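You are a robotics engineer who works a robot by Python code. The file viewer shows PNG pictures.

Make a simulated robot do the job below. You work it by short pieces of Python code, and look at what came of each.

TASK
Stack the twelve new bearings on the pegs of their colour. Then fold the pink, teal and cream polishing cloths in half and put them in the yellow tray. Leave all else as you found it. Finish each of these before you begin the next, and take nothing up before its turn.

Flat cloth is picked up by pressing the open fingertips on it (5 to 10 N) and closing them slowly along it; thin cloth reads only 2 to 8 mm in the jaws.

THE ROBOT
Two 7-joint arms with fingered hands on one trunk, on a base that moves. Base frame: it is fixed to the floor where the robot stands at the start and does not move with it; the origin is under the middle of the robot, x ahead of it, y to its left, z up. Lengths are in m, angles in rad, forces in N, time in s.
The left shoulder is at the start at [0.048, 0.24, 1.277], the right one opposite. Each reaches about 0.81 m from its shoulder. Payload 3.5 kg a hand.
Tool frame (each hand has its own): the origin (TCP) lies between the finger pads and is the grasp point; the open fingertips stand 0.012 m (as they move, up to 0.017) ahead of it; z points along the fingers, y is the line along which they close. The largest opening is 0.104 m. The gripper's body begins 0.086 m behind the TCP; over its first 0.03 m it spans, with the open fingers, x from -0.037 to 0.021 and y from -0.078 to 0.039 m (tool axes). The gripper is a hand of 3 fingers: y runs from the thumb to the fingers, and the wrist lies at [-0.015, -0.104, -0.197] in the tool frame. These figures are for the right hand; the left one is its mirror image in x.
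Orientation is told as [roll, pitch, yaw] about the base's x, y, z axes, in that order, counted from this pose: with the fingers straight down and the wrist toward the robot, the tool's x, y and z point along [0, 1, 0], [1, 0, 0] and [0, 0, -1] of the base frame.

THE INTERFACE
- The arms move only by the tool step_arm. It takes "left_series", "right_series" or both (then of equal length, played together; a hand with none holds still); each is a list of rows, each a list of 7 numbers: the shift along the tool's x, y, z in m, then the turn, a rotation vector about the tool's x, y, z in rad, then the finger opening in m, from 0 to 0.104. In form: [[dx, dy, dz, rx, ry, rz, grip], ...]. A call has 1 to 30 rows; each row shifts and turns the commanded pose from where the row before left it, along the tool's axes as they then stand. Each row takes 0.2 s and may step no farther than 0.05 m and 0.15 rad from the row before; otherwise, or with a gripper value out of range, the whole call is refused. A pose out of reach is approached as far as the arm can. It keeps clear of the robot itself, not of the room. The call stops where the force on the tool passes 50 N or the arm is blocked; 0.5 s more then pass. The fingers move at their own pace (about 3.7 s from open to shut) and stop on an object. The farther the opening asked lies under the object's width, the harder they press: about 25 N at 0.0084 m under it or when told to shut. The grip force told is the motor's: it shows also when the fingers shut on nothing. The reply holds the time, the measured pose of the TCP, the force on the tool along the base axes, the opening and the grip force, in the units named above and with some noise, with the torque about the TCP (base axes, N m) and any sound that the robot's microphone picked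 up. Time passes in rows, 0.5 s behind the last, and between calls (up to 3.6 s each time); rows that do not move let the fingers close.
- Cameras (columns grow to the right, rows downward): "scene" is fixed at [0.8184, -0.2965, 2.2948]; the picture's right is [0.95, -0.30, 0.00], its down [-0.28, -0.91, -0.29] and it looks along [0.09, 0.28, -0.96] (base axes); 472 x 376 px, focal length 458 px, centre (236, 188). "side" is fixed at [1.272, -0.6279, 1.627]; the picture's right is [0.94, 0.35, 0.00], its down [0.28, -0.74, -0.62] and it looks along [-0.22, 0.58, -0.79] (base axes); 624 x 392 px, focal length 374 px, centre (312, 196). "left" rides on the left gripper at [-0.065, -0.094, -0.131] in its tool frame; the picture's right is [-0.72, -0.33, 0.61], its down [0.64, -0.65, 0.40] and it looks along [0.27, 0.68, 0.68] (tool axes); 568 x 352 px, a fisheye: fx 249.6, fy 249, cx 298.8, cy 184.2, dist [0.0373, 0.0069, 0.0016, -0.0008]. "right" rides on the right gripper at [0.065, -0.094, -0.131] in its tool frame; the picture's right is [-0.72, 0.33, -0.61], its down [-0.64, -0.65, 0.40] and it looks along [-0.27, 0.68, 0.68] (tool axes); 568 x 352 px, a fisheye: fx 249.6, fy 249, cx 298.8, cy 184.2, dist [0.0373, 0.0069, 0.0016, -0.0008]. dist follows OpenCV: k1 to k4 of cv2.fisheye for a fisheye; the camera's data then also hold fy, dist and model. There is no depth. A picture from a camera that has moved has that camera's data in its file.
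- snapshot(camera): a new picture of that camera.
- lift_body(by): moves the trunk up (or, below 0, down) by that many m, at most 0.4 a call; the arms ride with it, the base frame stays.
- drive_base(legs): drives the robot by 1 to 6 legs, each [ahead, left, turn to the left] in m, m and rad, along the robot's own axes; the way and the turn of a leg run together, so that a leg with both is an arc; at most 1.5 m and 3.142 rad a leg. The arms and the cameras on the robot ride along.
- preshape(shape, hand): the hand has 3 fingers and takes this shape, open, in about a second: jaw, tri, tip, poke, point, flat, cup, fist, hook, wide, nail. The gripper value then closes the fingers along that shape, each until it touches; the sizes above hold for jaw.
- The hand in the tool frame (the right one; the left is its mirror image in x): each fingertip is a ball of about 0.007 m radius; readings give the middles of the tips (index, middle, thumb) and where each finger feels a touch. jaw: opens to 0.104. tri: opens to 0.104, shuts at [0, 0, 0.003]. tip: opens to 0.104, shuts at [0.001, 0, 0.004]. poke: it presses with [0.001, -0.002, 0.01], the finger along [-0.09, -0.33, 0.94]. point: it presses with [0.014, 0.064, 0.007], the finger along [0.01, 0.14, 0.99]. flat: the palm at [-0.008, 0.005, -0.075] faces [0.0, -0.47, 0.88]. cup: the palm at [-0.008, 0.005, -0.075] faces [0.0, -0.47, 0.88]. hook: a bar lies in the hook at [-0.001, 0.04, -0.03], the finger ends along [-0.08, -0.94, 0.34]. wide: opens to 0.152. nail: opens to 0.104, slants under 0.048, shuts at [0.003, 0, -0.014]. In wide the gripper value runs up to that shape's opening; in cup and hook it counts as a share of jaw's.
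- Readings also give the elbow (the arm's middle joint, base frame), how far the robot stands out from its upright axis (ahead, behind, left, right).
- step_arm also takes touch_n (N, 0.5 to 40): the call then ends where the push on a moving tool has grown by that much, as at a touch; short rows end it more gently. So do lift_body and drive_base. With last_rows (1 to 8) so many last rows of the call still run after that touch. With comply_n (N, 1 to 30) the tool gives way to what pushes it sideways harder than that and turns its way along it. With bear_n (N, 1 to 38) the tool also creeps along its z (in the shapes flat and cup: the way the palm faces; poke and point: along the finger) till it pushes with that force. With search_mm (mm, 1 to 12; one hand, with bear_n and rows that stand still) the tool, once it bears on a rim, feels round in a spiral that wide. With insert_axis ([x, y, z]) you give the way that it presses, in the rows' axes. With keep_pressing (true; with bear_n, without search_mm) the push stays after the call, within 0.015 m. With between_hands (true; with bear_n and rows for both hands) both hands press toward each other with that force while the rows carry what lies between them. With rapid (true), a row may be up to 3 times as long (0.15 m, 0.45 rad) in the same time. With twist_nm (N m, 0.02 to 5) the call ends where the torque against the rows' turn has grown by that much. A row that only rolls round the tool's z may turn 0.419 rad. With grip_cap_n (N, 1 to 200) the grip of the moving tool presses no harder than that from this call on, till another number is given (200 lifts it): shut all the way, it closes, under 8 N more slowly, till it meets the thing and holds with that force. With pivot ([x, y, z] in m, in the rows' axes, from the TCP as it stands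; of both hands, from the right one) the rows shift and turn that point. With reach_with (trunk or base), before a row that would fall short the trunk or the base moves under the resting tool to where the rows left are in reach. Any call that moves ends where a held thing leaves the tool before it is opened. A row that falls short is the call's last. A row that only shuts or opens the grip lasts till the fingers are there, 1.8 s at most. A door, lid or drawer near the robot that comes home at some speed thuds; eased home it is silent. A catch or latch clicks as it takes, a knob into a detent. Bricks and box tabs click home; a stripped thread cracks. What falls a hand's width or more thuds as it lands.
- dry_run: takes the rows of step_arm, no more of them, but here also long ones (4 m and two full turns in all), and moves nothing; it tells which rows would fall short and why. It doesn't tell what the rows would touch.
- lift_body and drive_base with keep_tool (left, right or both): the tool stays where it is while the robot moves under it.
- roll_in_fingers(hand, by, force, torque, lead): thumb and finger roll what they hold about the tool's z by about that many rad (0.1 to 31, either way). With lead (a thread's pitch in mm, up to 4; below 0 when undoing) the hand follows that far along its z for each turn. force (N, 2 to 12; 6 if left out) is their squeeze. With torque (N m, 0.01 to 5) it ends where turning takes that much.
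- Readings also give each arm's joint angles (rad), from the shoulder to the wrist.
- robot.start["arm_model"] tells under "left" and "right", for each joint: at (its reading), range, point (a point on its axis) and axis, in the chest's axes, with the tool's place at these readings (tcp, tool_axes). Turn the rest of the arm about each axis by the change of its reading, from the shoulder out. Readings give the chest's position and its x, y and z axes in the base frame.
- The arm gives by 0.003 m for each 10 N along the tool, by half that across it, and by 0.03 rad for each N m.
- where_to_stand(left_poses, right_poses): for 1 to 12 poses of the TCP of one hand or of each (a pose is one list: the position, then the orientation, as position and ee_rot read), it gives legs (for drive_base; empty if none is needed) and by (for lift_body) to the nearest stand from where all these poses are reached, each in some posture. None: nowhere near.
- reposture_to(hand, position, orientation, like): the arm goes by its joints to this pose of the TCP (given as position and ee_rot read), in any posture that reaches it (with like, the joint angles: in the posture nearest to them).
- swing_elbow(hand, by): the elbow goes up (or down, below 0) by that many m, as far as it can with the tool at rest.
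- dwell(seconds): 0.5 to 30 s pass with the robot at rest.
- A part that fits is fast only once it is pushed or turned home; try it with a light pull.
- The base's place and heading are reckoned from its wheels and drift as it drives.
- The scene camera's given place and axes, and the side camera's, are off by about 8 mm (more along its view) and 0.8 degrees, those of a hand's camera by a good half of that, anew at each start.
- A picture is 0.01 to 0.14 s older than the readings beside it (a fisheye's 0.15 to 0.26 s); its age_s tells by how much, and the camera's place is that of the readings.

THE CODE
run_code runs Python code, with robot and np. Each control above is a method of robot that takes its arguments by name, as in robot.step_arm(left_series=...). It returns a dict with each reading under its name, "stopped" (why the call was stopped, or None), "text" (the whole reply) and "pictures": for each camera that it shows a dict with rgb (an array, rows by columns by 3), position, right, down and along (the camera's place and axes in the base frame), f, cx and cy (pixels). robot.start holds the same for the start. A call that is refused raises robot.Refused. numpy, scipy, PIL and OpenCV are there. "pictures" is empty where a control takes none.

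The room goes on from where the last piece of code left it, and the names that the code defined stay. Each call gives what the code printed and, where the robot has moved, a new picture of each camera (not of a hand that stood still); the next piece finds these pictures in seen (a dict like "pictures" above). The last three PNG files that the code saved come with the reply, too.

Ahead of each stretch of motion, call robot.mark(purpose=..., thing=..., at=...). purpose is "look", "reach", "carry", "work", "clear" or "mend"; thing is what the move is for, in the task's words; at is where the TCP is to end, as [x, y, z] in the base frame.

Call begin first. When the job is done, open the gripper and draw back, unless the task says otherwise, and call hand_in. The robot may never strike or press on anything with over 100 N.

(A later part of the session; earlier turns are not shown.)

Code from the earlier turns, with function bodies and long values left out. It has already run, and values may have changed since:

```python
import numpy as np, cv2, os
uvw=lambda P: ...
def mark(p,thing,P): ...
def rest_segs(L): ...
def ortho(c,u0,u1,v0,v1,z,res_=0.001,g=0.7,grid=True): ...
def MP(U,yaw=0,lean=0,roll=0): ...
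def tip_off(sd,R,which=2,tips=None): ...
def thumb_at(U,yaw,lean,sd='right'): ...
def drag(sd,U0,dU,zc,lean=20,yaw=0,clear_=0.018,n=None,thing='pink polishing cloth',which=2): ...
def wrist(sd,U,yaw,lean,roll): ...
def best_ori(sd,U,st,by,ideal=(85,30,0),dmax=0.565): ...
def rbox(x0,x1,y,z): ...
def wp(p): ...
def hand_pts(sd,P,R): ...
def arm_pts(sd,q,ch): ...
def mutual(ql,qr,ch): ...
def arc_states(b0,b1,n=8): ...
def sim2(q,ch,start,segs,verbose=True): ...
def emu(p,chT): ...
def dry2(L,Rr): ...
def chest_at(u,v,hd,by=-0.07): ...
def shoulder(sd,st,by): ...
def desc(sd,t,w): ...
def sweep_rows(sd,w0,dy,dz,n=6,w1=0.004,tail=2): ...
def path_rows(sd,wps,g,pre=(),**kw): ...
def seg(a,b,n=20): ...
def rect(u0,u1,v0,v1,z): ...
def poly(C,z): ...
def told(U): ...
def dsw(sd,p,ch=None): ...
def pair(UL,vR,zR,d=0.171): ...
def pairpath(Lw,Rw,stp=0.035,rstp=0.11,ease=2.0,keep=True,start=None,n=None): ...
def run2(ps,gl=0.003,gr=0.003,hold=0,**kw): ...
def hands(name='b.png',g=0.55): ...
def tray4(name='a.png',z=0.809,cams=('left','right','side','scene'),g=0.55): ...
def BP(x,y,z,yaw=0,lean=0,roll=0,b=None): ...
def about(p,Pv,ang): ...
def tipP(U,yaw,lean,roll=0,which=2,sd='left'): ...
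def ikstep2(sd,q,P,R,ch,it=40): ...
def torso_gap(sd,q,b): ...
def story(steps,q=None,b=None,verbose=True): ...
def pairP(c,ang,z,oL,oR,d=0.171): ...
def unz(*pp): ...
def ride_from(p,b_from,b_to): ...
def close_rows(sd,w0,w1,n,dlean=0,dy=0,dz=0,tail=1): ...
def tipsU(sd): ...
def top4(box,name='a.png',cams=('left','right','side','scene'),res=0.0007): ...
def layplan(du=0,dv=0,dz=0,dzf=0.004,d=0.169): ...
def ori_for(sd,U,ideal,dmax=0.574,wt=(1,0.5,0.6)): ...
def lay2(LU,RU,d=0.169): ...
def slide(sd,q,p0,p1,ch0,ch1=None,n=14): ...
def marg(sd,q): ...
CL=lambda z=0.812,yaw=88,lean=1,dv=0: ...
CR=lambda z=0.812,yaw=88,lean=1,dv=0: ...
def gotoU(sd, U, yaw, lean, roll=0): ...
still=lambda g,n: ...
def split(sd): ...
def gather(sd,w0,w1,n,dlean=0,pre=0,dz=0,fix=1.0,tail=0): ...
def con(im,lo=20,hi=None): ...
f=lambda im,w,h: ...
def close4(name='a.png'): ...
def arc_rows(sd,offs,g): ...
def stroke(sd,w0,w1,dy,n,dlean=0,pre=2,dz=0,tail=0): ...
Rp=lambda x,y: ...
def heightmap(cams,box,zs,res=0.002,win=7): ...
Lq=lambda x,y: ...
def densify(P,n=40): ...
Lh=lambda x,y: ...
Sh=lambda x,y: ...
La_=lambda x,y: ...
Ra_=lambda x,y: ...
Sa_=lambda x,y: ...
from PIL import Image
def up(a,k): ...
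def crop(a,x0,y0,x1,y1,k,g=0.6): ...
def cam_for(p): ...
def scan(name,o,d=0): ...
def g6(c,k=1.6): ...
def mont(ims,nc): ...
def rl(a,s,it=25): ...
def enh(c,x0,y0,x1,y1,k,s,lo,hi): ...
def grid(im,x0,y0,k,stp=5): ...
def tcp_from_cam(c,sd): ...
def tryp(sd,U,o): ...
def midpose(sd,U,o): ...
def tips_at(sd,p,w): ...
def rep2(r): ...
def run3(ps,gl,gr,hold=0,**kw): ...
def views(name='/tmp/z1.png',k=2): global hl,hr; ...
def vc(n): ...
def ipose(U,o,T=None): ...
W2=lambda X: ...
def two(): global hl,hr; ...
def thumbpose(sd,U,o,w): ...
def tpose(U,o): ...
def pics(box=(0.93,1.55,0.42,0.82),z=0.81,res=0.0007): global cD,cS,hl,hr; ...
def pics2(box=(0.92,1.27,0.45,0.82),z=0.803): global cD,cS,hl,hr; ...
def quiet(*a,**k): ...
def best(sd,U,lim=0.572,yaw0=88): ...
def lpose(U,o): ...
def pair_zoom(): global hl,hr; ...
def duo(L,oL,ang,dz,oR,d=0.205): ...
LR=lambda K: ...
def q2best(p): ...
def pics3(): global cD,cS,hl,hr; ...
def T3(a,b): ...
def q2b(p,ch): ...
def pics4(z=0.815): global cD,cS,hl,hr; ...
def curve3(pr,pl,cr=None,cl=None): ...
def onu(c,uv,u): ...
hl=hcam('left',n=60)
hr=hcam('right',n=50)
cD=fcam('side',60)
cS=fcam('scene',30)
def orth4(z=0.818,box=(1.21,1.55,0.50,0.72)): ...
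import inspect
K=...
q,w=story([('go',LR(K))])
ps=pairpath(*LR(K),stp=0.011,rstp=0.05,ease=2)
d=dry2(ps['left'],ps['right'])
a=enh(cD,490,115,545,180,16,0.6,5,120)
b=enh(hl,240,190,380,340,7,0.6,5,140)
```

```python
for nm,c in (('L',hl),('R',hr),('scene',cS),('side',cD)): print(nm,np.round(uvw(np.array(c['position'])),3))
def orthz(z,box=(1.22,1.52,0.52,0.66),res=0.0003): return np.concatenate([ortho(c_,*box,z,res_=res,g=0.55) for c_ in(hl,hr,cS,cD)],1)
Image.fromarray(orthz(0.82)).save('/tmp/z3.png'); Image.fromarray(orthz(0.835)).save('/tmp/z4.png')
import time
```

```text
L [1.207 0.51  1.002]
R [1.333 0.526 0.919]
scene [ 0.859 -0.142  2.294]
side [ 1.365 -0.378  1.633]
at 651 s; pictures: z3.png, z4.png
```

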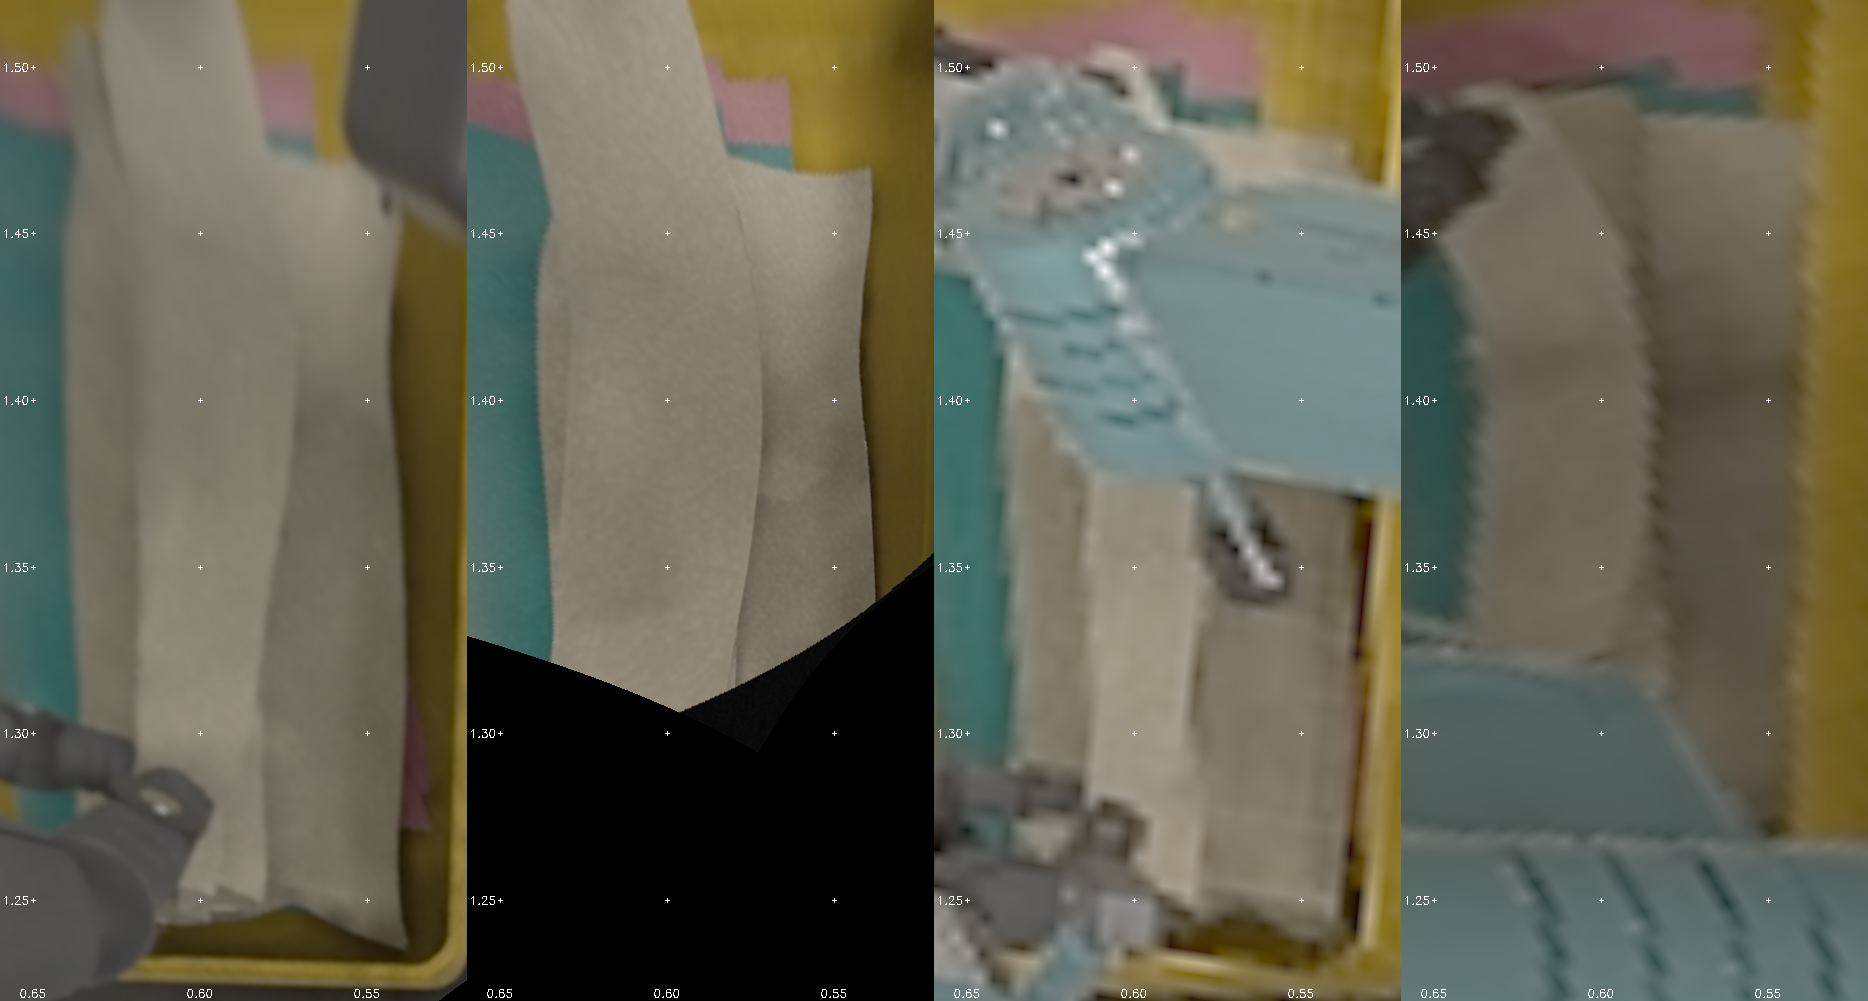

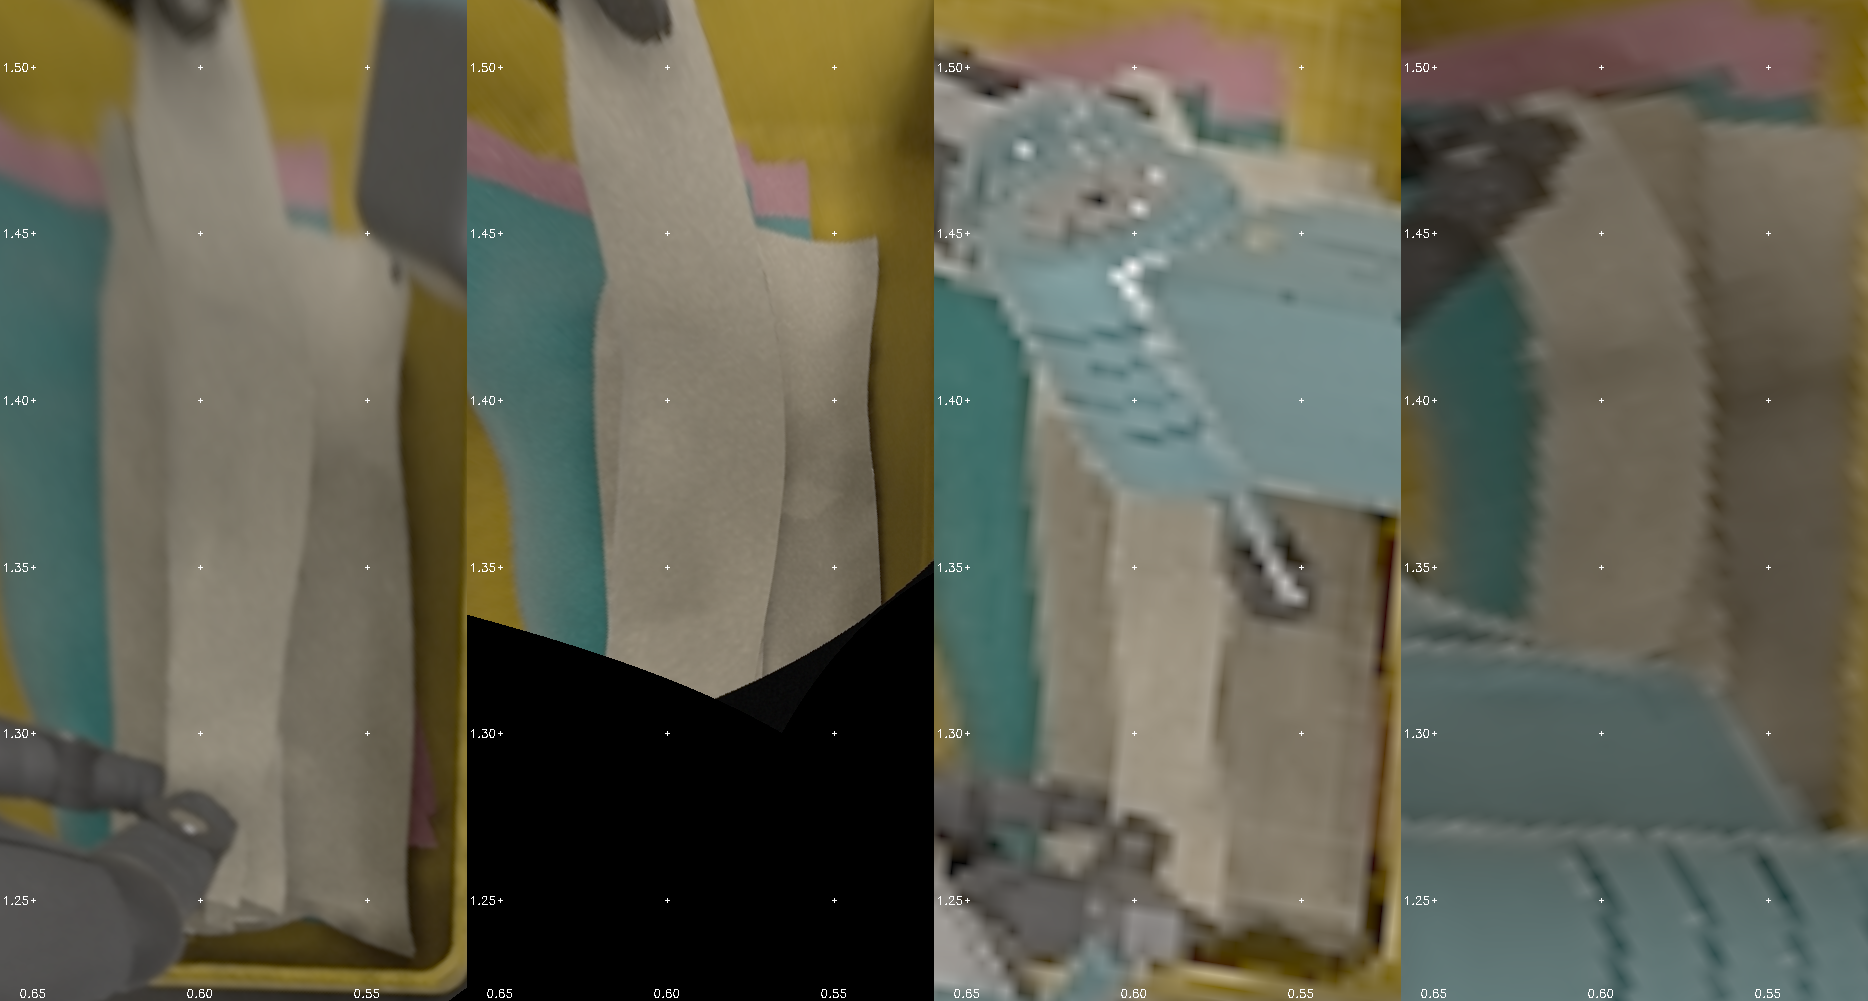

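```python
for v,z in ((0.66,0.918),(0.668,0.916),(0.675,0.912),(0.668,0.89),(0.675,0.895)):
    print(v,z,'R',[round(dsw('right',tpose([1.471,v,z],o)),3) for o in ((74,14,-38),(74,18,-38),(72,18,-40),(76,22,-38))],'L',[round(dsw('left',lpose([1.261,v,z+0.02],o)),3) for o in ((64,2,-31),(64,6,-31))])
K=[(lpose([1.263,0.608,0.905],(62,2,-31)),tpose([1.474,0.613,0.892],(78,10,-37))),
   (lpose([1.262,0.640,0.936],(63,2,-31)),tpose([1.472,0.642,0.918],(76,13,-38))),
   (lpose([1.261,0.672,0.934],(64,3,-31)),tpose([1.471,0.670,0.916],(74,17,-38)))]
K2=[(lpose([1.261,0.676,0.912],(64,4,-31)),tpose([1.471,0.672,0.894],(74,18,-38)))]
q,w=story([('go',LR(K)),('go',LR(K2))]); print(w)
ps=pairpath(*LR(K+K2),stp=0.013,rstp=0.05,ease=2)
print(dry2(ps['left'],ps['right']), len(ps['left']))
```

```text
0.66 0.918 R [np.float64(0.567), np.float64(0.562), np.float64(0.564), np.float64(0.556)] L [np.float64(0.566), np.float64(0.559)]
0.668 0.916 R [np.float64(0.574), np.float64(0.569), np.float64(0.571), np.float64(0.563)] L [np.float64(0.569), np.float64(0.562)]
0.675 0.912 R [np.float64(0.581), np.float64(0.575), np.float64(0.578), np.float64(0.569)] L [np.float64(0.573), np.float64(0.566)]
0.668 0.89 R [np.float64(0.582), np.float64(0.577), np.float64(0.579), np.float64(0.571)] L [np.float64(0.575), np.float64(0.568)]
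0.675 0.895 R [np.float64(0.586), np.float64(0.58), np.float64(0.583), np.float64(0.575)] L [np.float64(0.577), np.float64(0.57)]
go cab/fan/wall/mutual/torso [0.058 0.083 0.065 0.05  0.083] err 0.0001 
   L [1.25 0.67 0.94] elb [0.83 0.55 1.14] [ 1.45 -0.23 -1.52  0.6   0.87 -0.67  1.4 ] 
   R [1.46 0.67 0.92] elb [1.21 0.31 1.12] [ 1.41  0.3  -1.54  0.57  0.31 -0.54  0.64]
go cab/fan/wall/mutual/torso [0.082 0.093 0.066 0.049 0.089] err 0.0001 
   L [1.25 0.68 0.92] elb [0.83 0.54 1.13] [ 1.41 -0.27 -1.54  0.5   0.85 -0.6   1.38] 
   R [1.46 0.67 0.9 ] elb [1.19 0.32 1.11] [ 1.37  0.22 -1.54  0.4   0.25 -0.44  0.7 ]
0.083
['every row is in reach'] 14
at 651 s; pictures: scene, side
```

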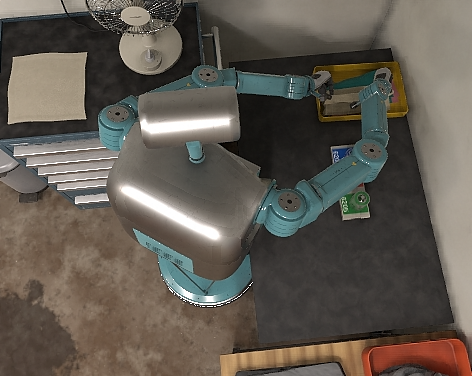

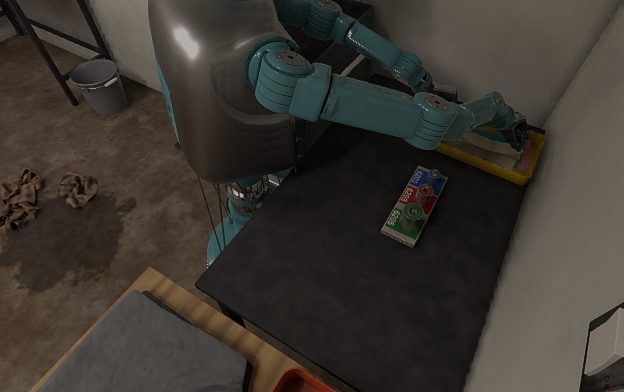

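```python
K=[(lpose([1.262,0.608,0.905],(62,2,-31)),tpose([1.474,0.613,0.893],(78,10,-37))),
   (lpose([1.261,0.640,0.938],(63,2,-31)),tpose([1.473,0.642,0.921],(76,13,-38))),
   (lpose([1.260,0.672,0.936],(64,3,-31)),tpose([1.472,0.670,0.918],(74,17,-38)))]
ps=pairpath(*LR(K),stp=0.013,rstp=0.05,ease=2)
mark('mend','cream polishing cloth',K[-1][0][0])
r=run3(ps,0.0,0.0,hold=1)
pics4(); orth4(0.818)
```

```text
t 654.1 None
  left [1.2485 0.6729 0.9395] F [0.6, -0.4, -1.2] w 0.0065 gf 8.7 elb [0.83 0.56 1.13] tips [[1.264, 0.677, 0.938], [1.223, 0.685, 0.986], [1.256, 0.665, 0.937]]
  right [1.4615 0.67   0.9208] F [1.0, -1.6, 1.2] w 0.0046 gf 3.7 elb [1.21 0.31 1.12] tips [[1.474, 0.676, 0.92], [1.44, 0.66, 0.966], [1.47, 0.661, 0.917]]
   {'cab': 0.089, 'fan': 0.084, 'wall': 0.213, 'tab': 0.141} []
at 654 s; pictures: scene, right, left, side, z1.png, z2.png
```

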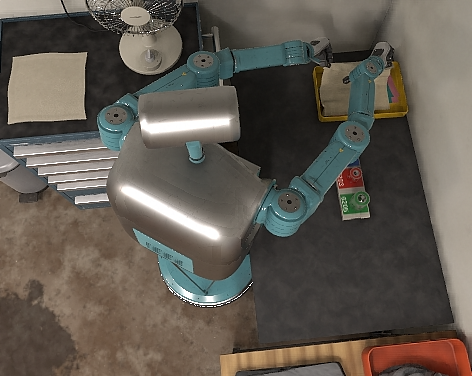

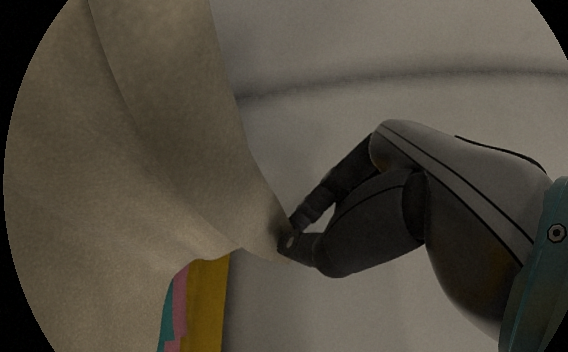

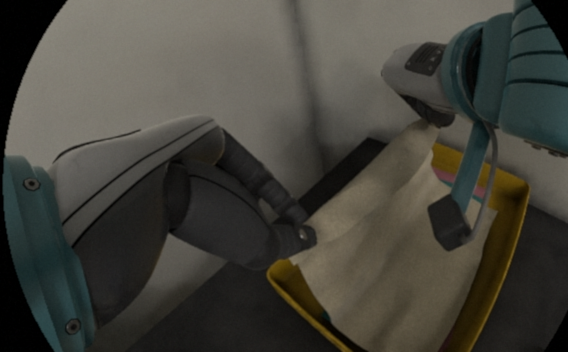

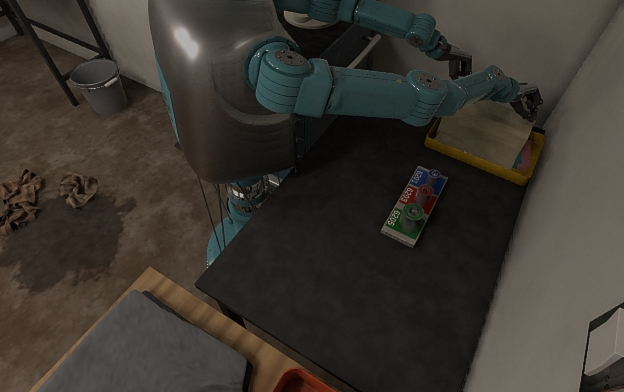

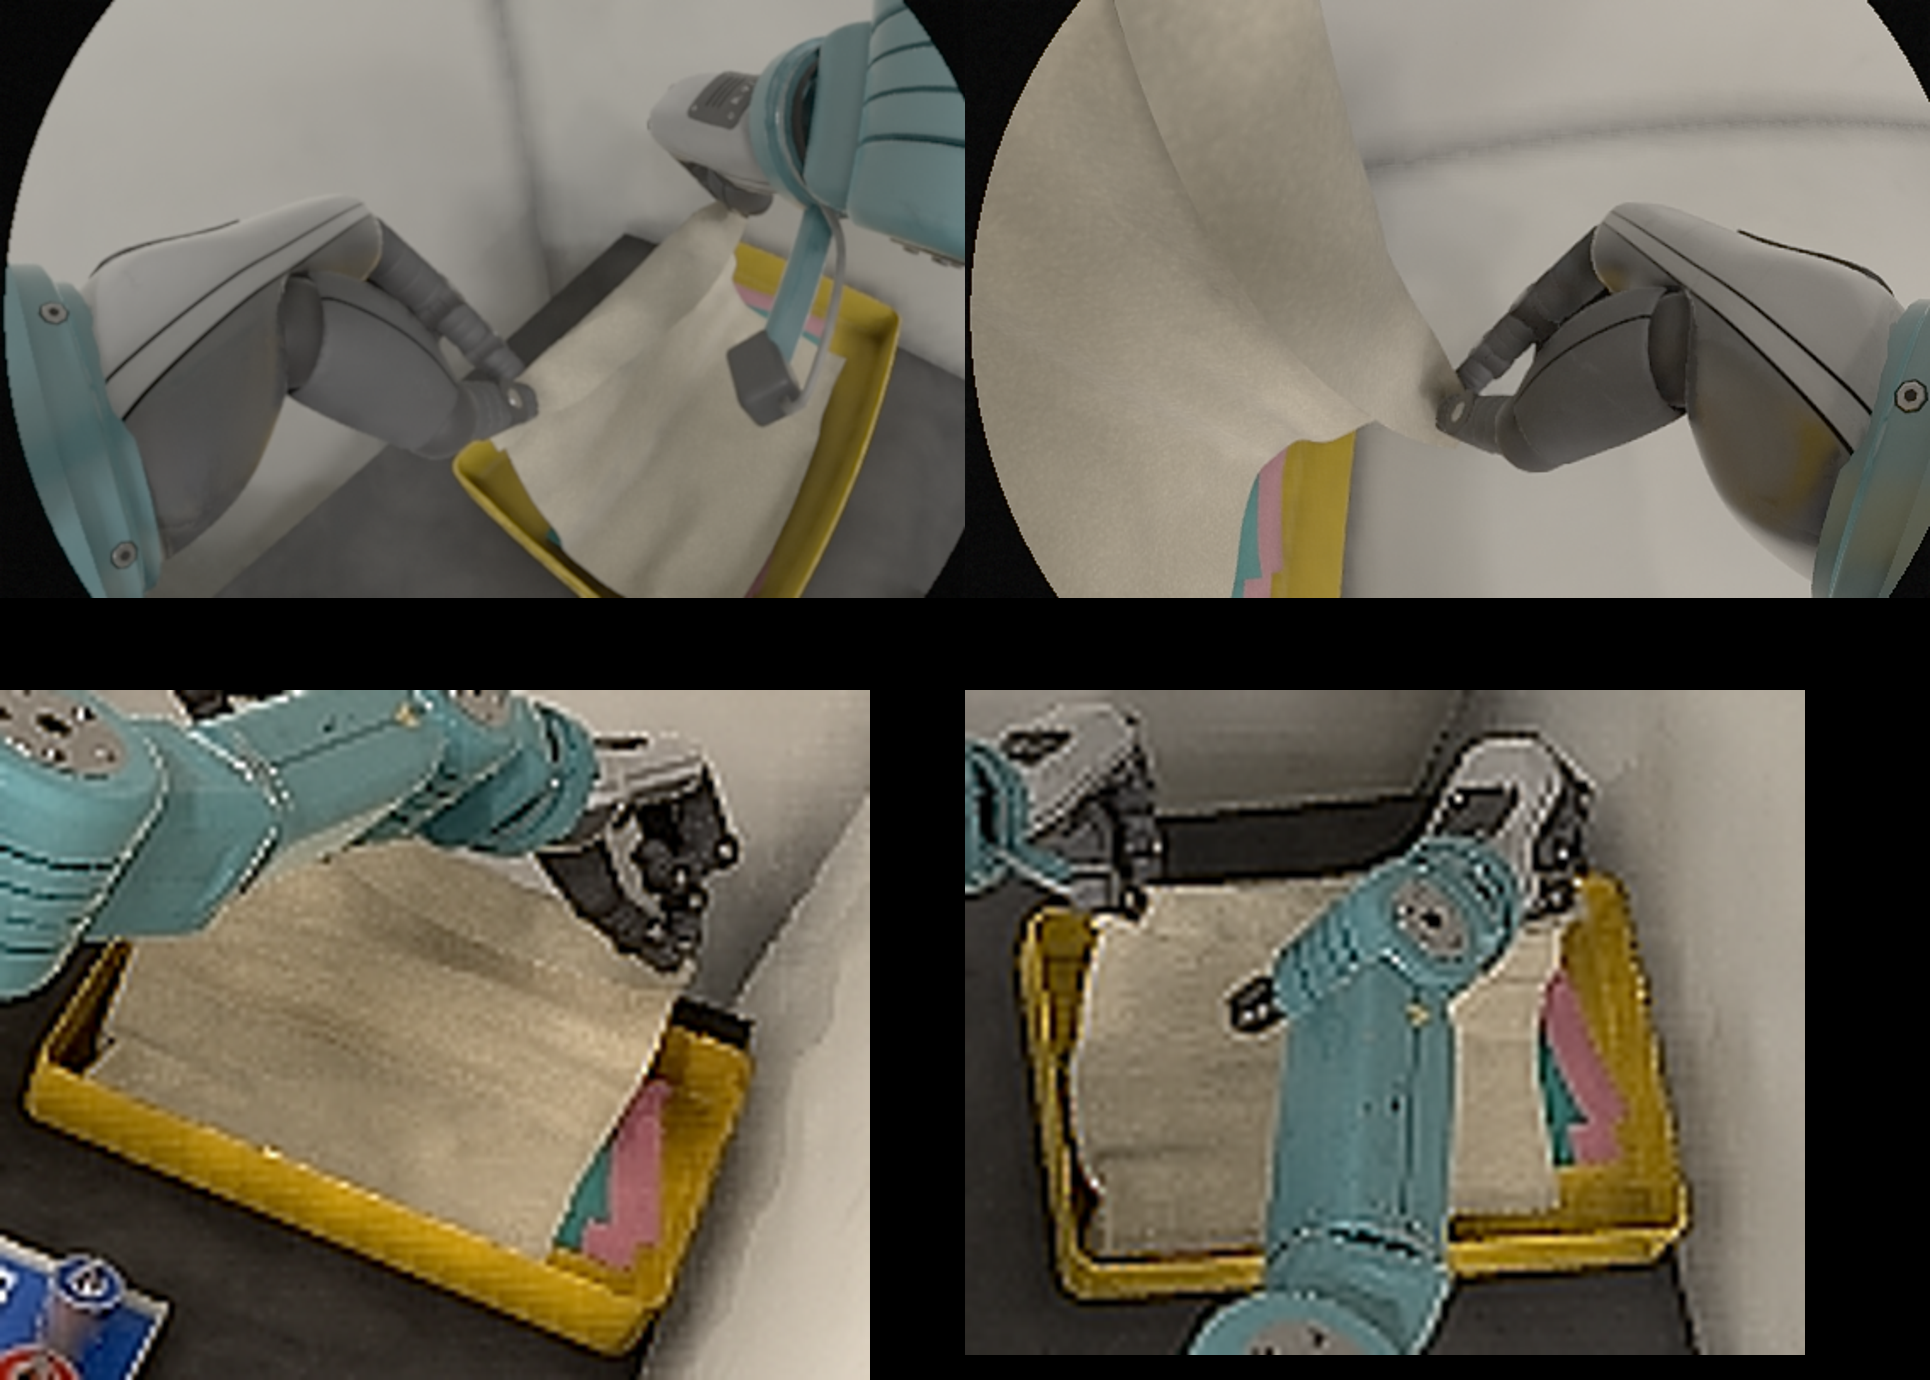

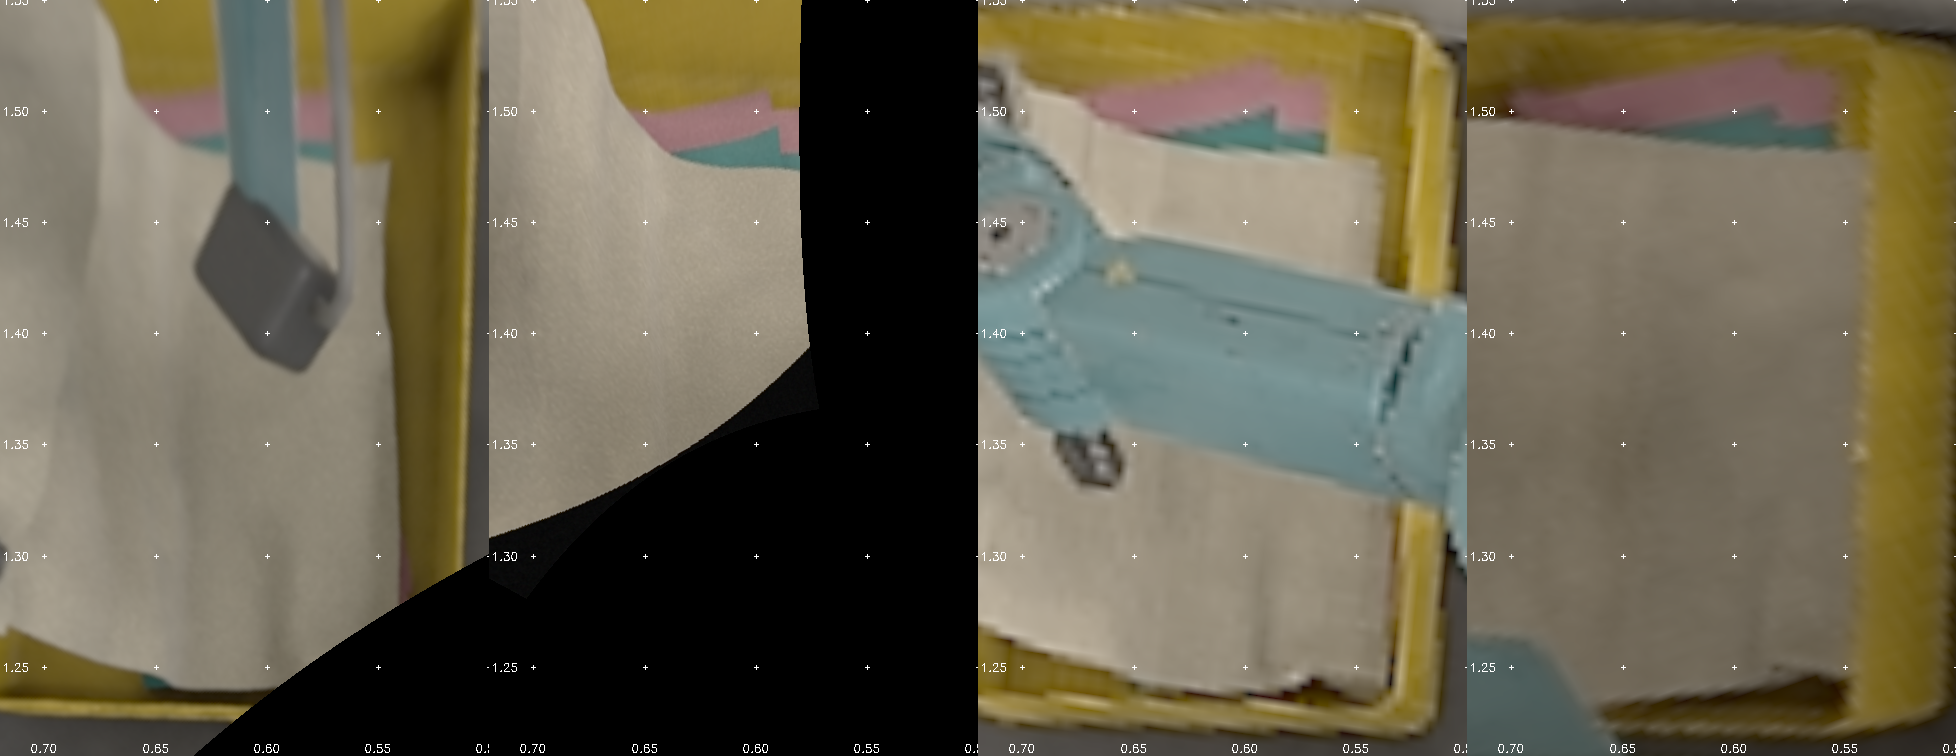

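```python
zr=lambda x,y:((x-965)/1.7,y/1.7)
zs=lambda x,y:(420+x/6,75+(y-690)/6)
zl=lambda x,y:(x/1.7,y/1.7)
pr=[zr(*p) for p in [(1233,590),(1238,550),(1244,510),(1252,482),(1262,464),(1280,449),(1300,440),(1330,440),(1355,432),(1370,422)]]
psd=[zs(*p) for p in [(548,1258),(560,1222),(580,1180),(600,1148),(625,1110),(648,1075),(662,1045),(672,1010),(680,990)]]
E=curve3(pr,psd,hr,cD)
print(np.round(np.cumsum(np.linalg.norm(np.diff(E,axis=0),axis=1)),3))
pl=[zl(*p) for p in [(845,357),(800,335),(760,312),(742,296),(735,282),(735,265),(739,245),(743,228)]]
E2=curve3(pr,pl,hr,hl)
mont([grid(enh(hr,130,200,310,344,6,0.6,5,160),130,200,6,10),grid(enh(hl,410,110,510,230,8,0.6,5,160),410,110,8,10)],2).save('/tmp/z3.png')
```

```text
(157.64705882352942, 347.05882352941177) [1.483 0.583 0.81 ] 0.0001 [514. 163.]
(160.58823529411765, 323.5294117647059) [1.484 0.602 0.809] 0.0 [515. 160.]
(164.11764705882354, 300.0) [1.486 0.621 0.808] 0.0001 [517. 156.]
(168.82352941176472, 283.5294117647059) [1.488 0.636 0.809] 0.0001 [519. 153.]
(174.7058823529412, 272.94117647058823) [1.489 0.645 0.812] 0.0001 [521. 150.]
(185.29411764705884, 264.11764705882354) [1.49  0.654 0.821] 0.0 [523. 147.]
(197.05882352941177, 258.8235294117647) [1.491 0.659 0.832] 0.0001 [525. 143.]
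(214.7058823529412, 258.8235294117647) [1.491 0.659 0.849] 0.0 [528. 139.]
(229.41176470588235, 254.11764705882354) [1.49  0.662 0.862] 0.0002 [530. 135.]
(238.23529411764707, 248.23529411764707) [1.489 0.666 0.87 ] 0.0001 [531. 132.]
[0.019 0.038 0.053 0.063 0.075 0.087 0.104 0.118 0.127]
(157.64705882352942, 347.05882352941177) [1.552 0.574 0.75 ] 0.0 [478. 200.]
(160.58823529411765, 323.5294117647059) [1.576 0.6   0.73 ] 0.0001 [465. 194.]
(164.11764705882354, 300.0) [1.636 0.636 0.678] 0.0001 [451. 186.]
(168.82352941176472, 283.5294117647059) [1.731 0.681 0.601] 0.0001 [441. 178.]
(174.7058823529412, 272.94117647058823) [2.045 0.779 0.353] 0.0 [434. 169.]
(185.29411764705884, 264.11764705882354) [1.6   0.683 0.739] 0.0043 [432. 166.]
(197.05882352941177, 258.8235294117647) [1.482 0.654 0.839] 0.0027 [432. 166.]
(214.7058823529412, 258.8235294117647) [1.404 0.631 0.902] 0.0 [435. 171.]
(229.41176470588235, 254.11764705882354) [1.383 0.626 0.919] 0.0 [435. 171.]
(238.23529411764707, 248.23529411764707) [1.411 0.638 0.908] 0.0 [432. 159.]
at 654 s; pictures: none, as the robot has not moved
```

```python
def strip(paths,N,Lb,Lp=0.221,mu=0.8,speed=0.06,dt=2.5e-4,z0=0.809,start=(0.67,0.918),settle=0.8,snaps=False):
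    # paths: list of waypoint lists (v,z); all simulated together
    l=Lp/N; M=len(paths); s=np.arange(N+1)*l
    d0=0.10; e=np.array(start)-[0.54+d0,z0]; e/=np.linalg.norm(e)
    x=np.array([[0.54+a,z0] if a<=d0 else np.array([0.54+d0,z0])+e*(a-d0) for a in s]); X=np.repeat(x[None],M,0); V=np.zeros_like(X)
    W=[np.array([x[-1],start]+list(p)) for p in paths]; Ts=[np.r_[0,0.5,settle+np.cumsum(np.linalg.norm(np.diff(w[1:],axis=0),axis=1))/speed] for w in W]
    W=[np.insert(w,2,w[1],0) for w in W]; Ts=[np.insert(t,2,settle) for t in Ts]
    T=max(t[-1] for t in Ts)+0.5; tt=np.arange(0,T,dt); H=np.array([[np.interp(tt,t,w[:,k]) for k in(0,1)] for t,w in zip(Ts,W)]).transpose(2,0,1)
    g=9.81; kb=g*Lb**3/l**2; ks=0.4/dt**2; J=None; sn=[]
    m=np.ones(N+1); m[0]=0.5
    for it in range(len(tt)):
        E=np.diff(X,axis=1); Ln=np.linalg.norm(E,axis=2,keepdims=True); t=E/Ln; F=np.zeros_like(X)
        dv=np.diff(V,axis=1); f=(ks*(Ln-l)*0.5+0.1/dt*(dv*t).sum(2,keepdims=True))*t; F[:,:-1]+=f; F[:,1:]-=f
        th=np.arctan2(t[:,:-1,0]*t[:,1:,1]-t[:,:-1,1]*t[:,1:,0],(t[:,:-1]*t[:,1:]).sum(2)); n=np.stack([-t[...,1],t[...,0]],-1)/Ln
        Mo=(kb*th)[...,None]; a=Mo*n[:,:-1]; b=Mo*n[:,1:]
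        F[:,:-2]-=a; F[:,1:-1]+=a+b; F[:,2:]-=b
        V+=dt*(F/m[:,None]+[0,-g]-12*V)
        pen=(z0-X[...,1])/dt-V[...,1]; c=np.maximum(pen,0); V[...,1]+=c; V[...,0]-=np.clip(V[...,0],-mu*c,mu*c)
        V[:,-1]=(H[it]-X[:,-1])/dt; X=X+dt*V
        if it==int(settle/dt): J=X[0].copy()
        if snaps and it%int(0.2/dt)==0: sn.append(X.copy())
    return J,X,sn
def draw(curves,name,pts=None):
    im=np.full((520,900,3),255,np.uint8); f=lambda p:(int((p[0]-0.52)*4000),int(500-(p[1]-0.805)*4000))
    for v in np.arange(0.54,0.73,0.02): cv2.line(im,f((v,0.805)),f((v,0.93)),(225,225,225),1); cv2.putText(im,'%.2f'%v,(f((v,0))[0]-15,515),0,0.4,(0,0,0),1)
    cols=[(200,0,0),(0,150,0),(0,0,220),(200,120,0),(150,0,150),(0,150,150),(90,90,90)]
    for i,c in enumerate(curves): cv2.polylines(im,[np.array([f(p) for p in c])],False,cols[i%7],1,cv2.LINE_AA)
    for p in (pts if pts is not None else []): cv2.circle(im,f(p),4,(0,0,0),-1)
    return Image.fromarray(im)
old=[(0.655,0.882),(0.627,0.874),(0.60,0.86)]
ims=[]
for N in (9,18):
    Js=[];Xs=[]
    for Lb in (0.008,0.012,0.016):
        J,X,_=strip([old],N,Lb); Js.append(J); Xs.append(X[0]); print(N,Lb,'fold',X[0][:,0].max().round(3))
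    ims+=[draw(Js,'',E[:,1:]),draw(Xs,'')]
mont(ims,2).save('/tmp/z3.png')
```

```text
9 0.008 fold 0.664
9 0.012 fold 0.664
9 0.016 fold 0.664
18 0.008 fold 0.663
18 0.012 fold 0.663
18 0.016 fold 0.66
at 654 s; pictures: z3.png
```

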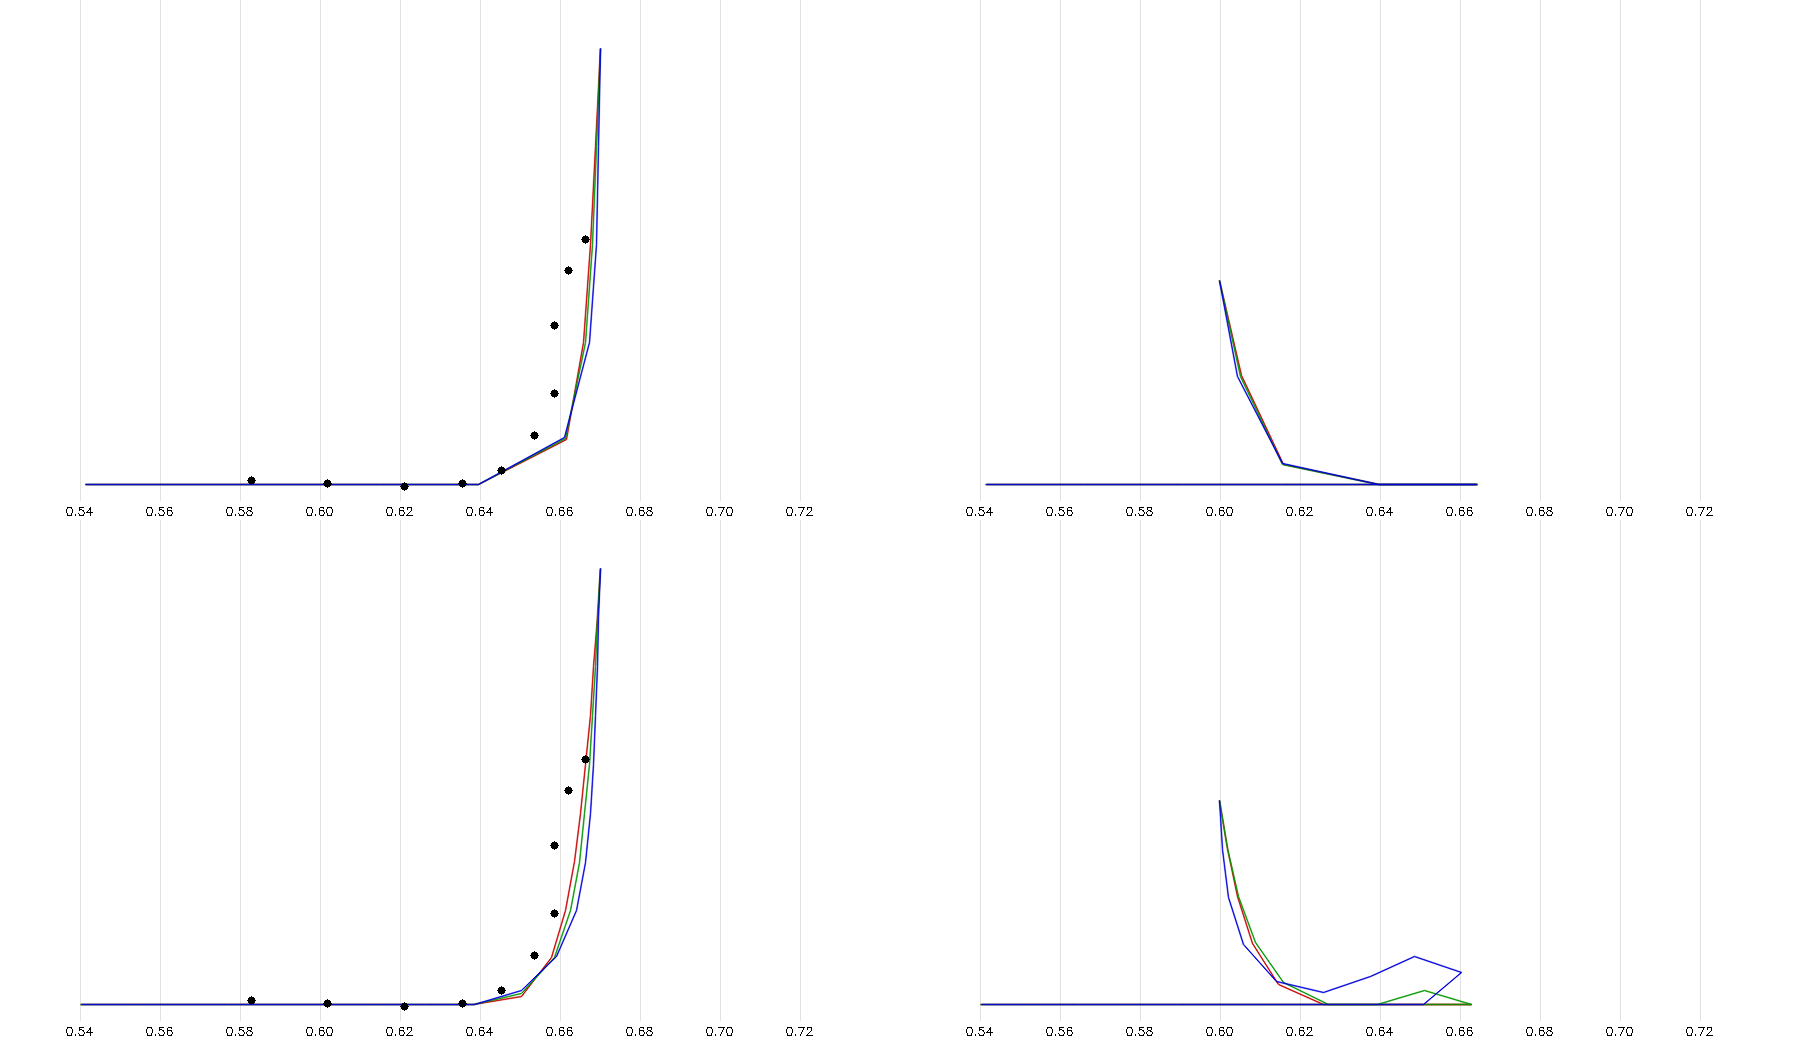

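```python
zc=lambda x,y:(305+(x-965)/7,35+(y-690)/7)
pl=[zl(*p) for p in [(608,590),(585,568),(562,543),(545,523),(530,500),(517,475),(507,450)]]
psd=[zs(*p) for p in [(92,1072),(110,1042),(107,1020),(115,990),(124,965),(132,942),(140,915),(150,890)]]
psc=[zc(*p) for p in [(1100,1190),(1085,1150),(1074,1110),(1073,1070),(1078,1030),(1088,990),(1098,950),(1096,920)]]
E3=curve3(pl,psd,hl,cD); print(); E4=curve3(pl,psc,hl,cS)
mont([grid(enh(hl,250,200,380,344,6,0.6,5,160),250,200,6,10),grid(enh(cS,308,50,350,122,12,0.6,5,230),308,50,12,5)],2).save('/tmp/z3.png')
```

```text
(357.64705882352945, 347.05882352941177) [1.243 0.61  0.778] 0.0 [437. 137.]
(344.11764705882354, 334.11764705882354) [1.238 0.622 0.839] 0.0 [441. 120.]
(330.5882352941177, 319.4117647058824) [1.236 0.633 0.872] 0.0 [445. 109.]
(320.5882352941177, 307.6470588235294) [1.237 0.646 0.867] 0.0048 [445. 108.]
(311.7647058823529, 294.11764705882354) [1.239 0.662 0.858] 0.0132 [445. 108.]
(304.11764705882354, 279.4117647058824) [1.241 0.677 0.85 ] 0.0241 [445. 108.]
(298.2352941176471, 264.70588235294116) [1.245 0.69  0.846] 0.0367 [445. 108.]

(357.64705882352945, 347.05882352941177) [1.235 0.605 0.842] 0.0001 [321.  96.]
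(344.11764705882354, 334.11764705882354) [1.238 0.622 0.84 ] 0.0 [320.  92.]
(330.5882352941177, 319.4117647058824) [1.219 0.607 0.985] 0.0 [324.  74.]
(320.5882352941177, 307.6470588235294) [1.218 0.609 1.   ] 0.0 [324.  71.]
(311.7647058823529, 294.11764705882354) [1.222 0.618 0.987] 0.0 [324.  71.]
(304.11764705882354, 279.4117647058824) [1.232 0.639 0.952] 0.0 [324.  70.]
(298.2352941176471, 264.70588235294116) [1.268 0.715 0.819] 0.0 [324.  71.]
at 654 s; pictures: z3.png
```

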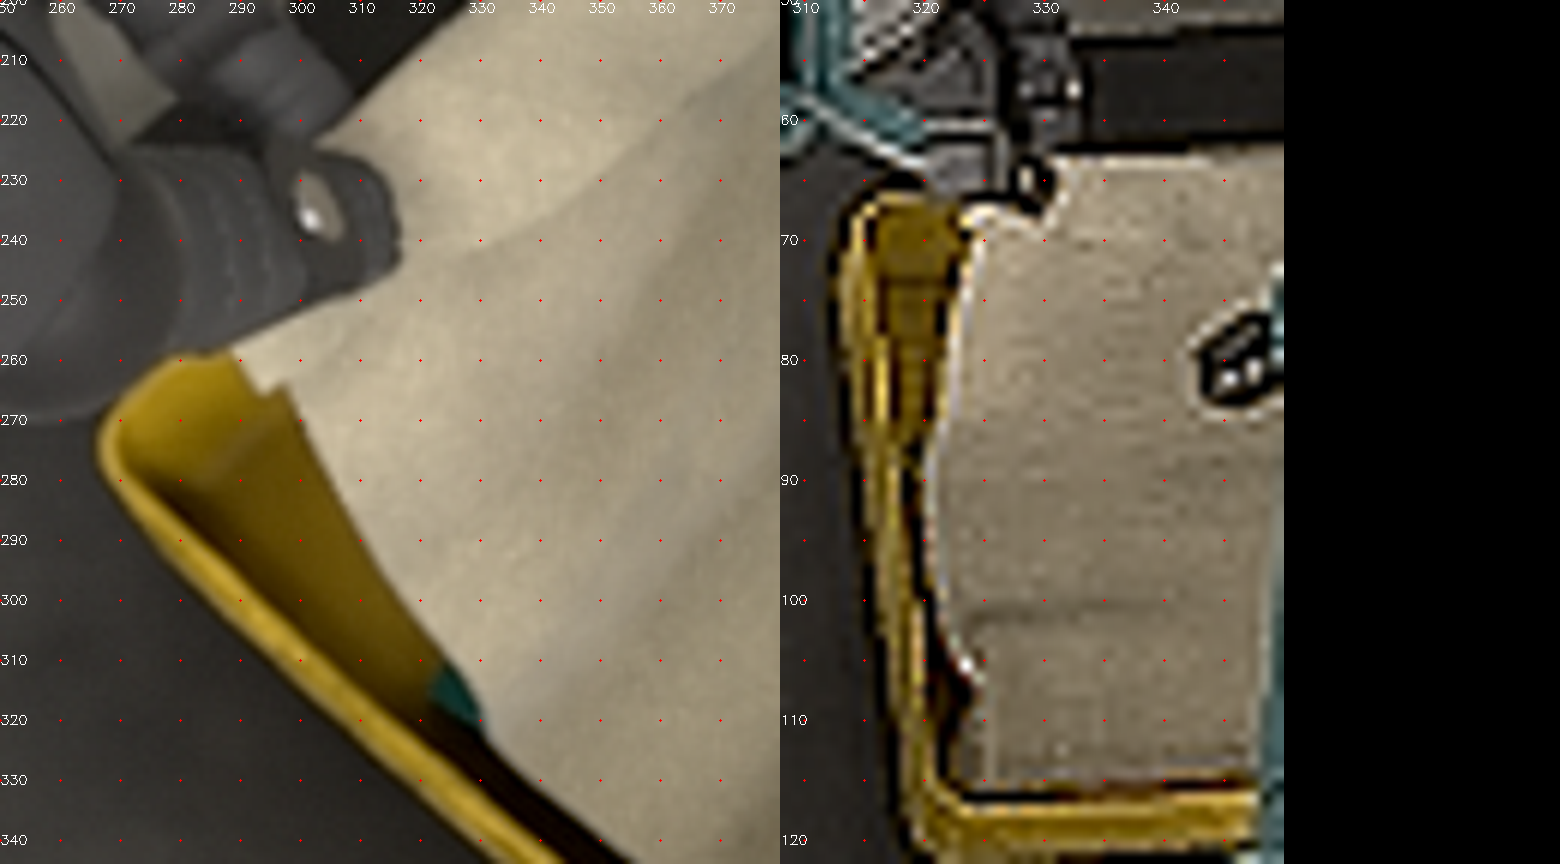

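```python
pa=[(0.672,0.893),(0.648,0.884),(0.618,0.869),(0.590,0.855),(0.574,0.845),(0.568,0.825)]
pb=[(0.672,0.888),(0.648,0.874),(0.618,0.859),(0.590,0.850),(0.574,0.843),(0.568,0.825)]
ims=[]
for Lp in (0.21,0.221,0.232):
    C=[]
    for N,Lb in ((9,0.012),(13,0.012),(18,0.012),(18,0.016)):
        J,X,_=strip([pa,pb],N,Lb,Lp=Lp); C.append(X); print(Lp,N,Lb,'fold',X[:,:,0].max(1).round(3),'edge',X[:,0,0].round(3))
    ims+=[draw([c[0] for c in C],''),draw([c[1] for c in C],'')]
mont(ims,2).save('/tmp/z3.png')
```

```text
0.21 9 0.012 fold [0.648 0.646] edge [0.555 0.553]
0.21 13 0.012 fold [0.654 0.654] edge [0.541 0.541]
0.21 18 0.012 fold [0.647 0.648] edge [0.542 0.542]
0.21 18 0.016 fold [0.647 0.647] edge [0.542 0.542]
0.221 9 0.012 fold [0.663 0.664] edge [0.54  0.541]
0.221 13 0.012 fold [0.659 0.659] edge [0.54 0.54]
0.221 18 0.012 fold [0.652 0.655] edge [0.54 0.54]
0.221 18 0.016 fold [0.651 0.652] edge [0.54 0.54]
0.232 9 0.012 fold [0.668 0.668] edge [0.539 0.54 ]
0.232 13 0.012 fold [0.672 0.672] edge [0.547 0.547]
0.232 18 0.012 fold [0.656 0.66 ] edge [0.54 0.54]
0.232 18 0.016 fold [0.656 0.658] edge [0.54 0.54]
at 654 s; pictures: z3.png
```

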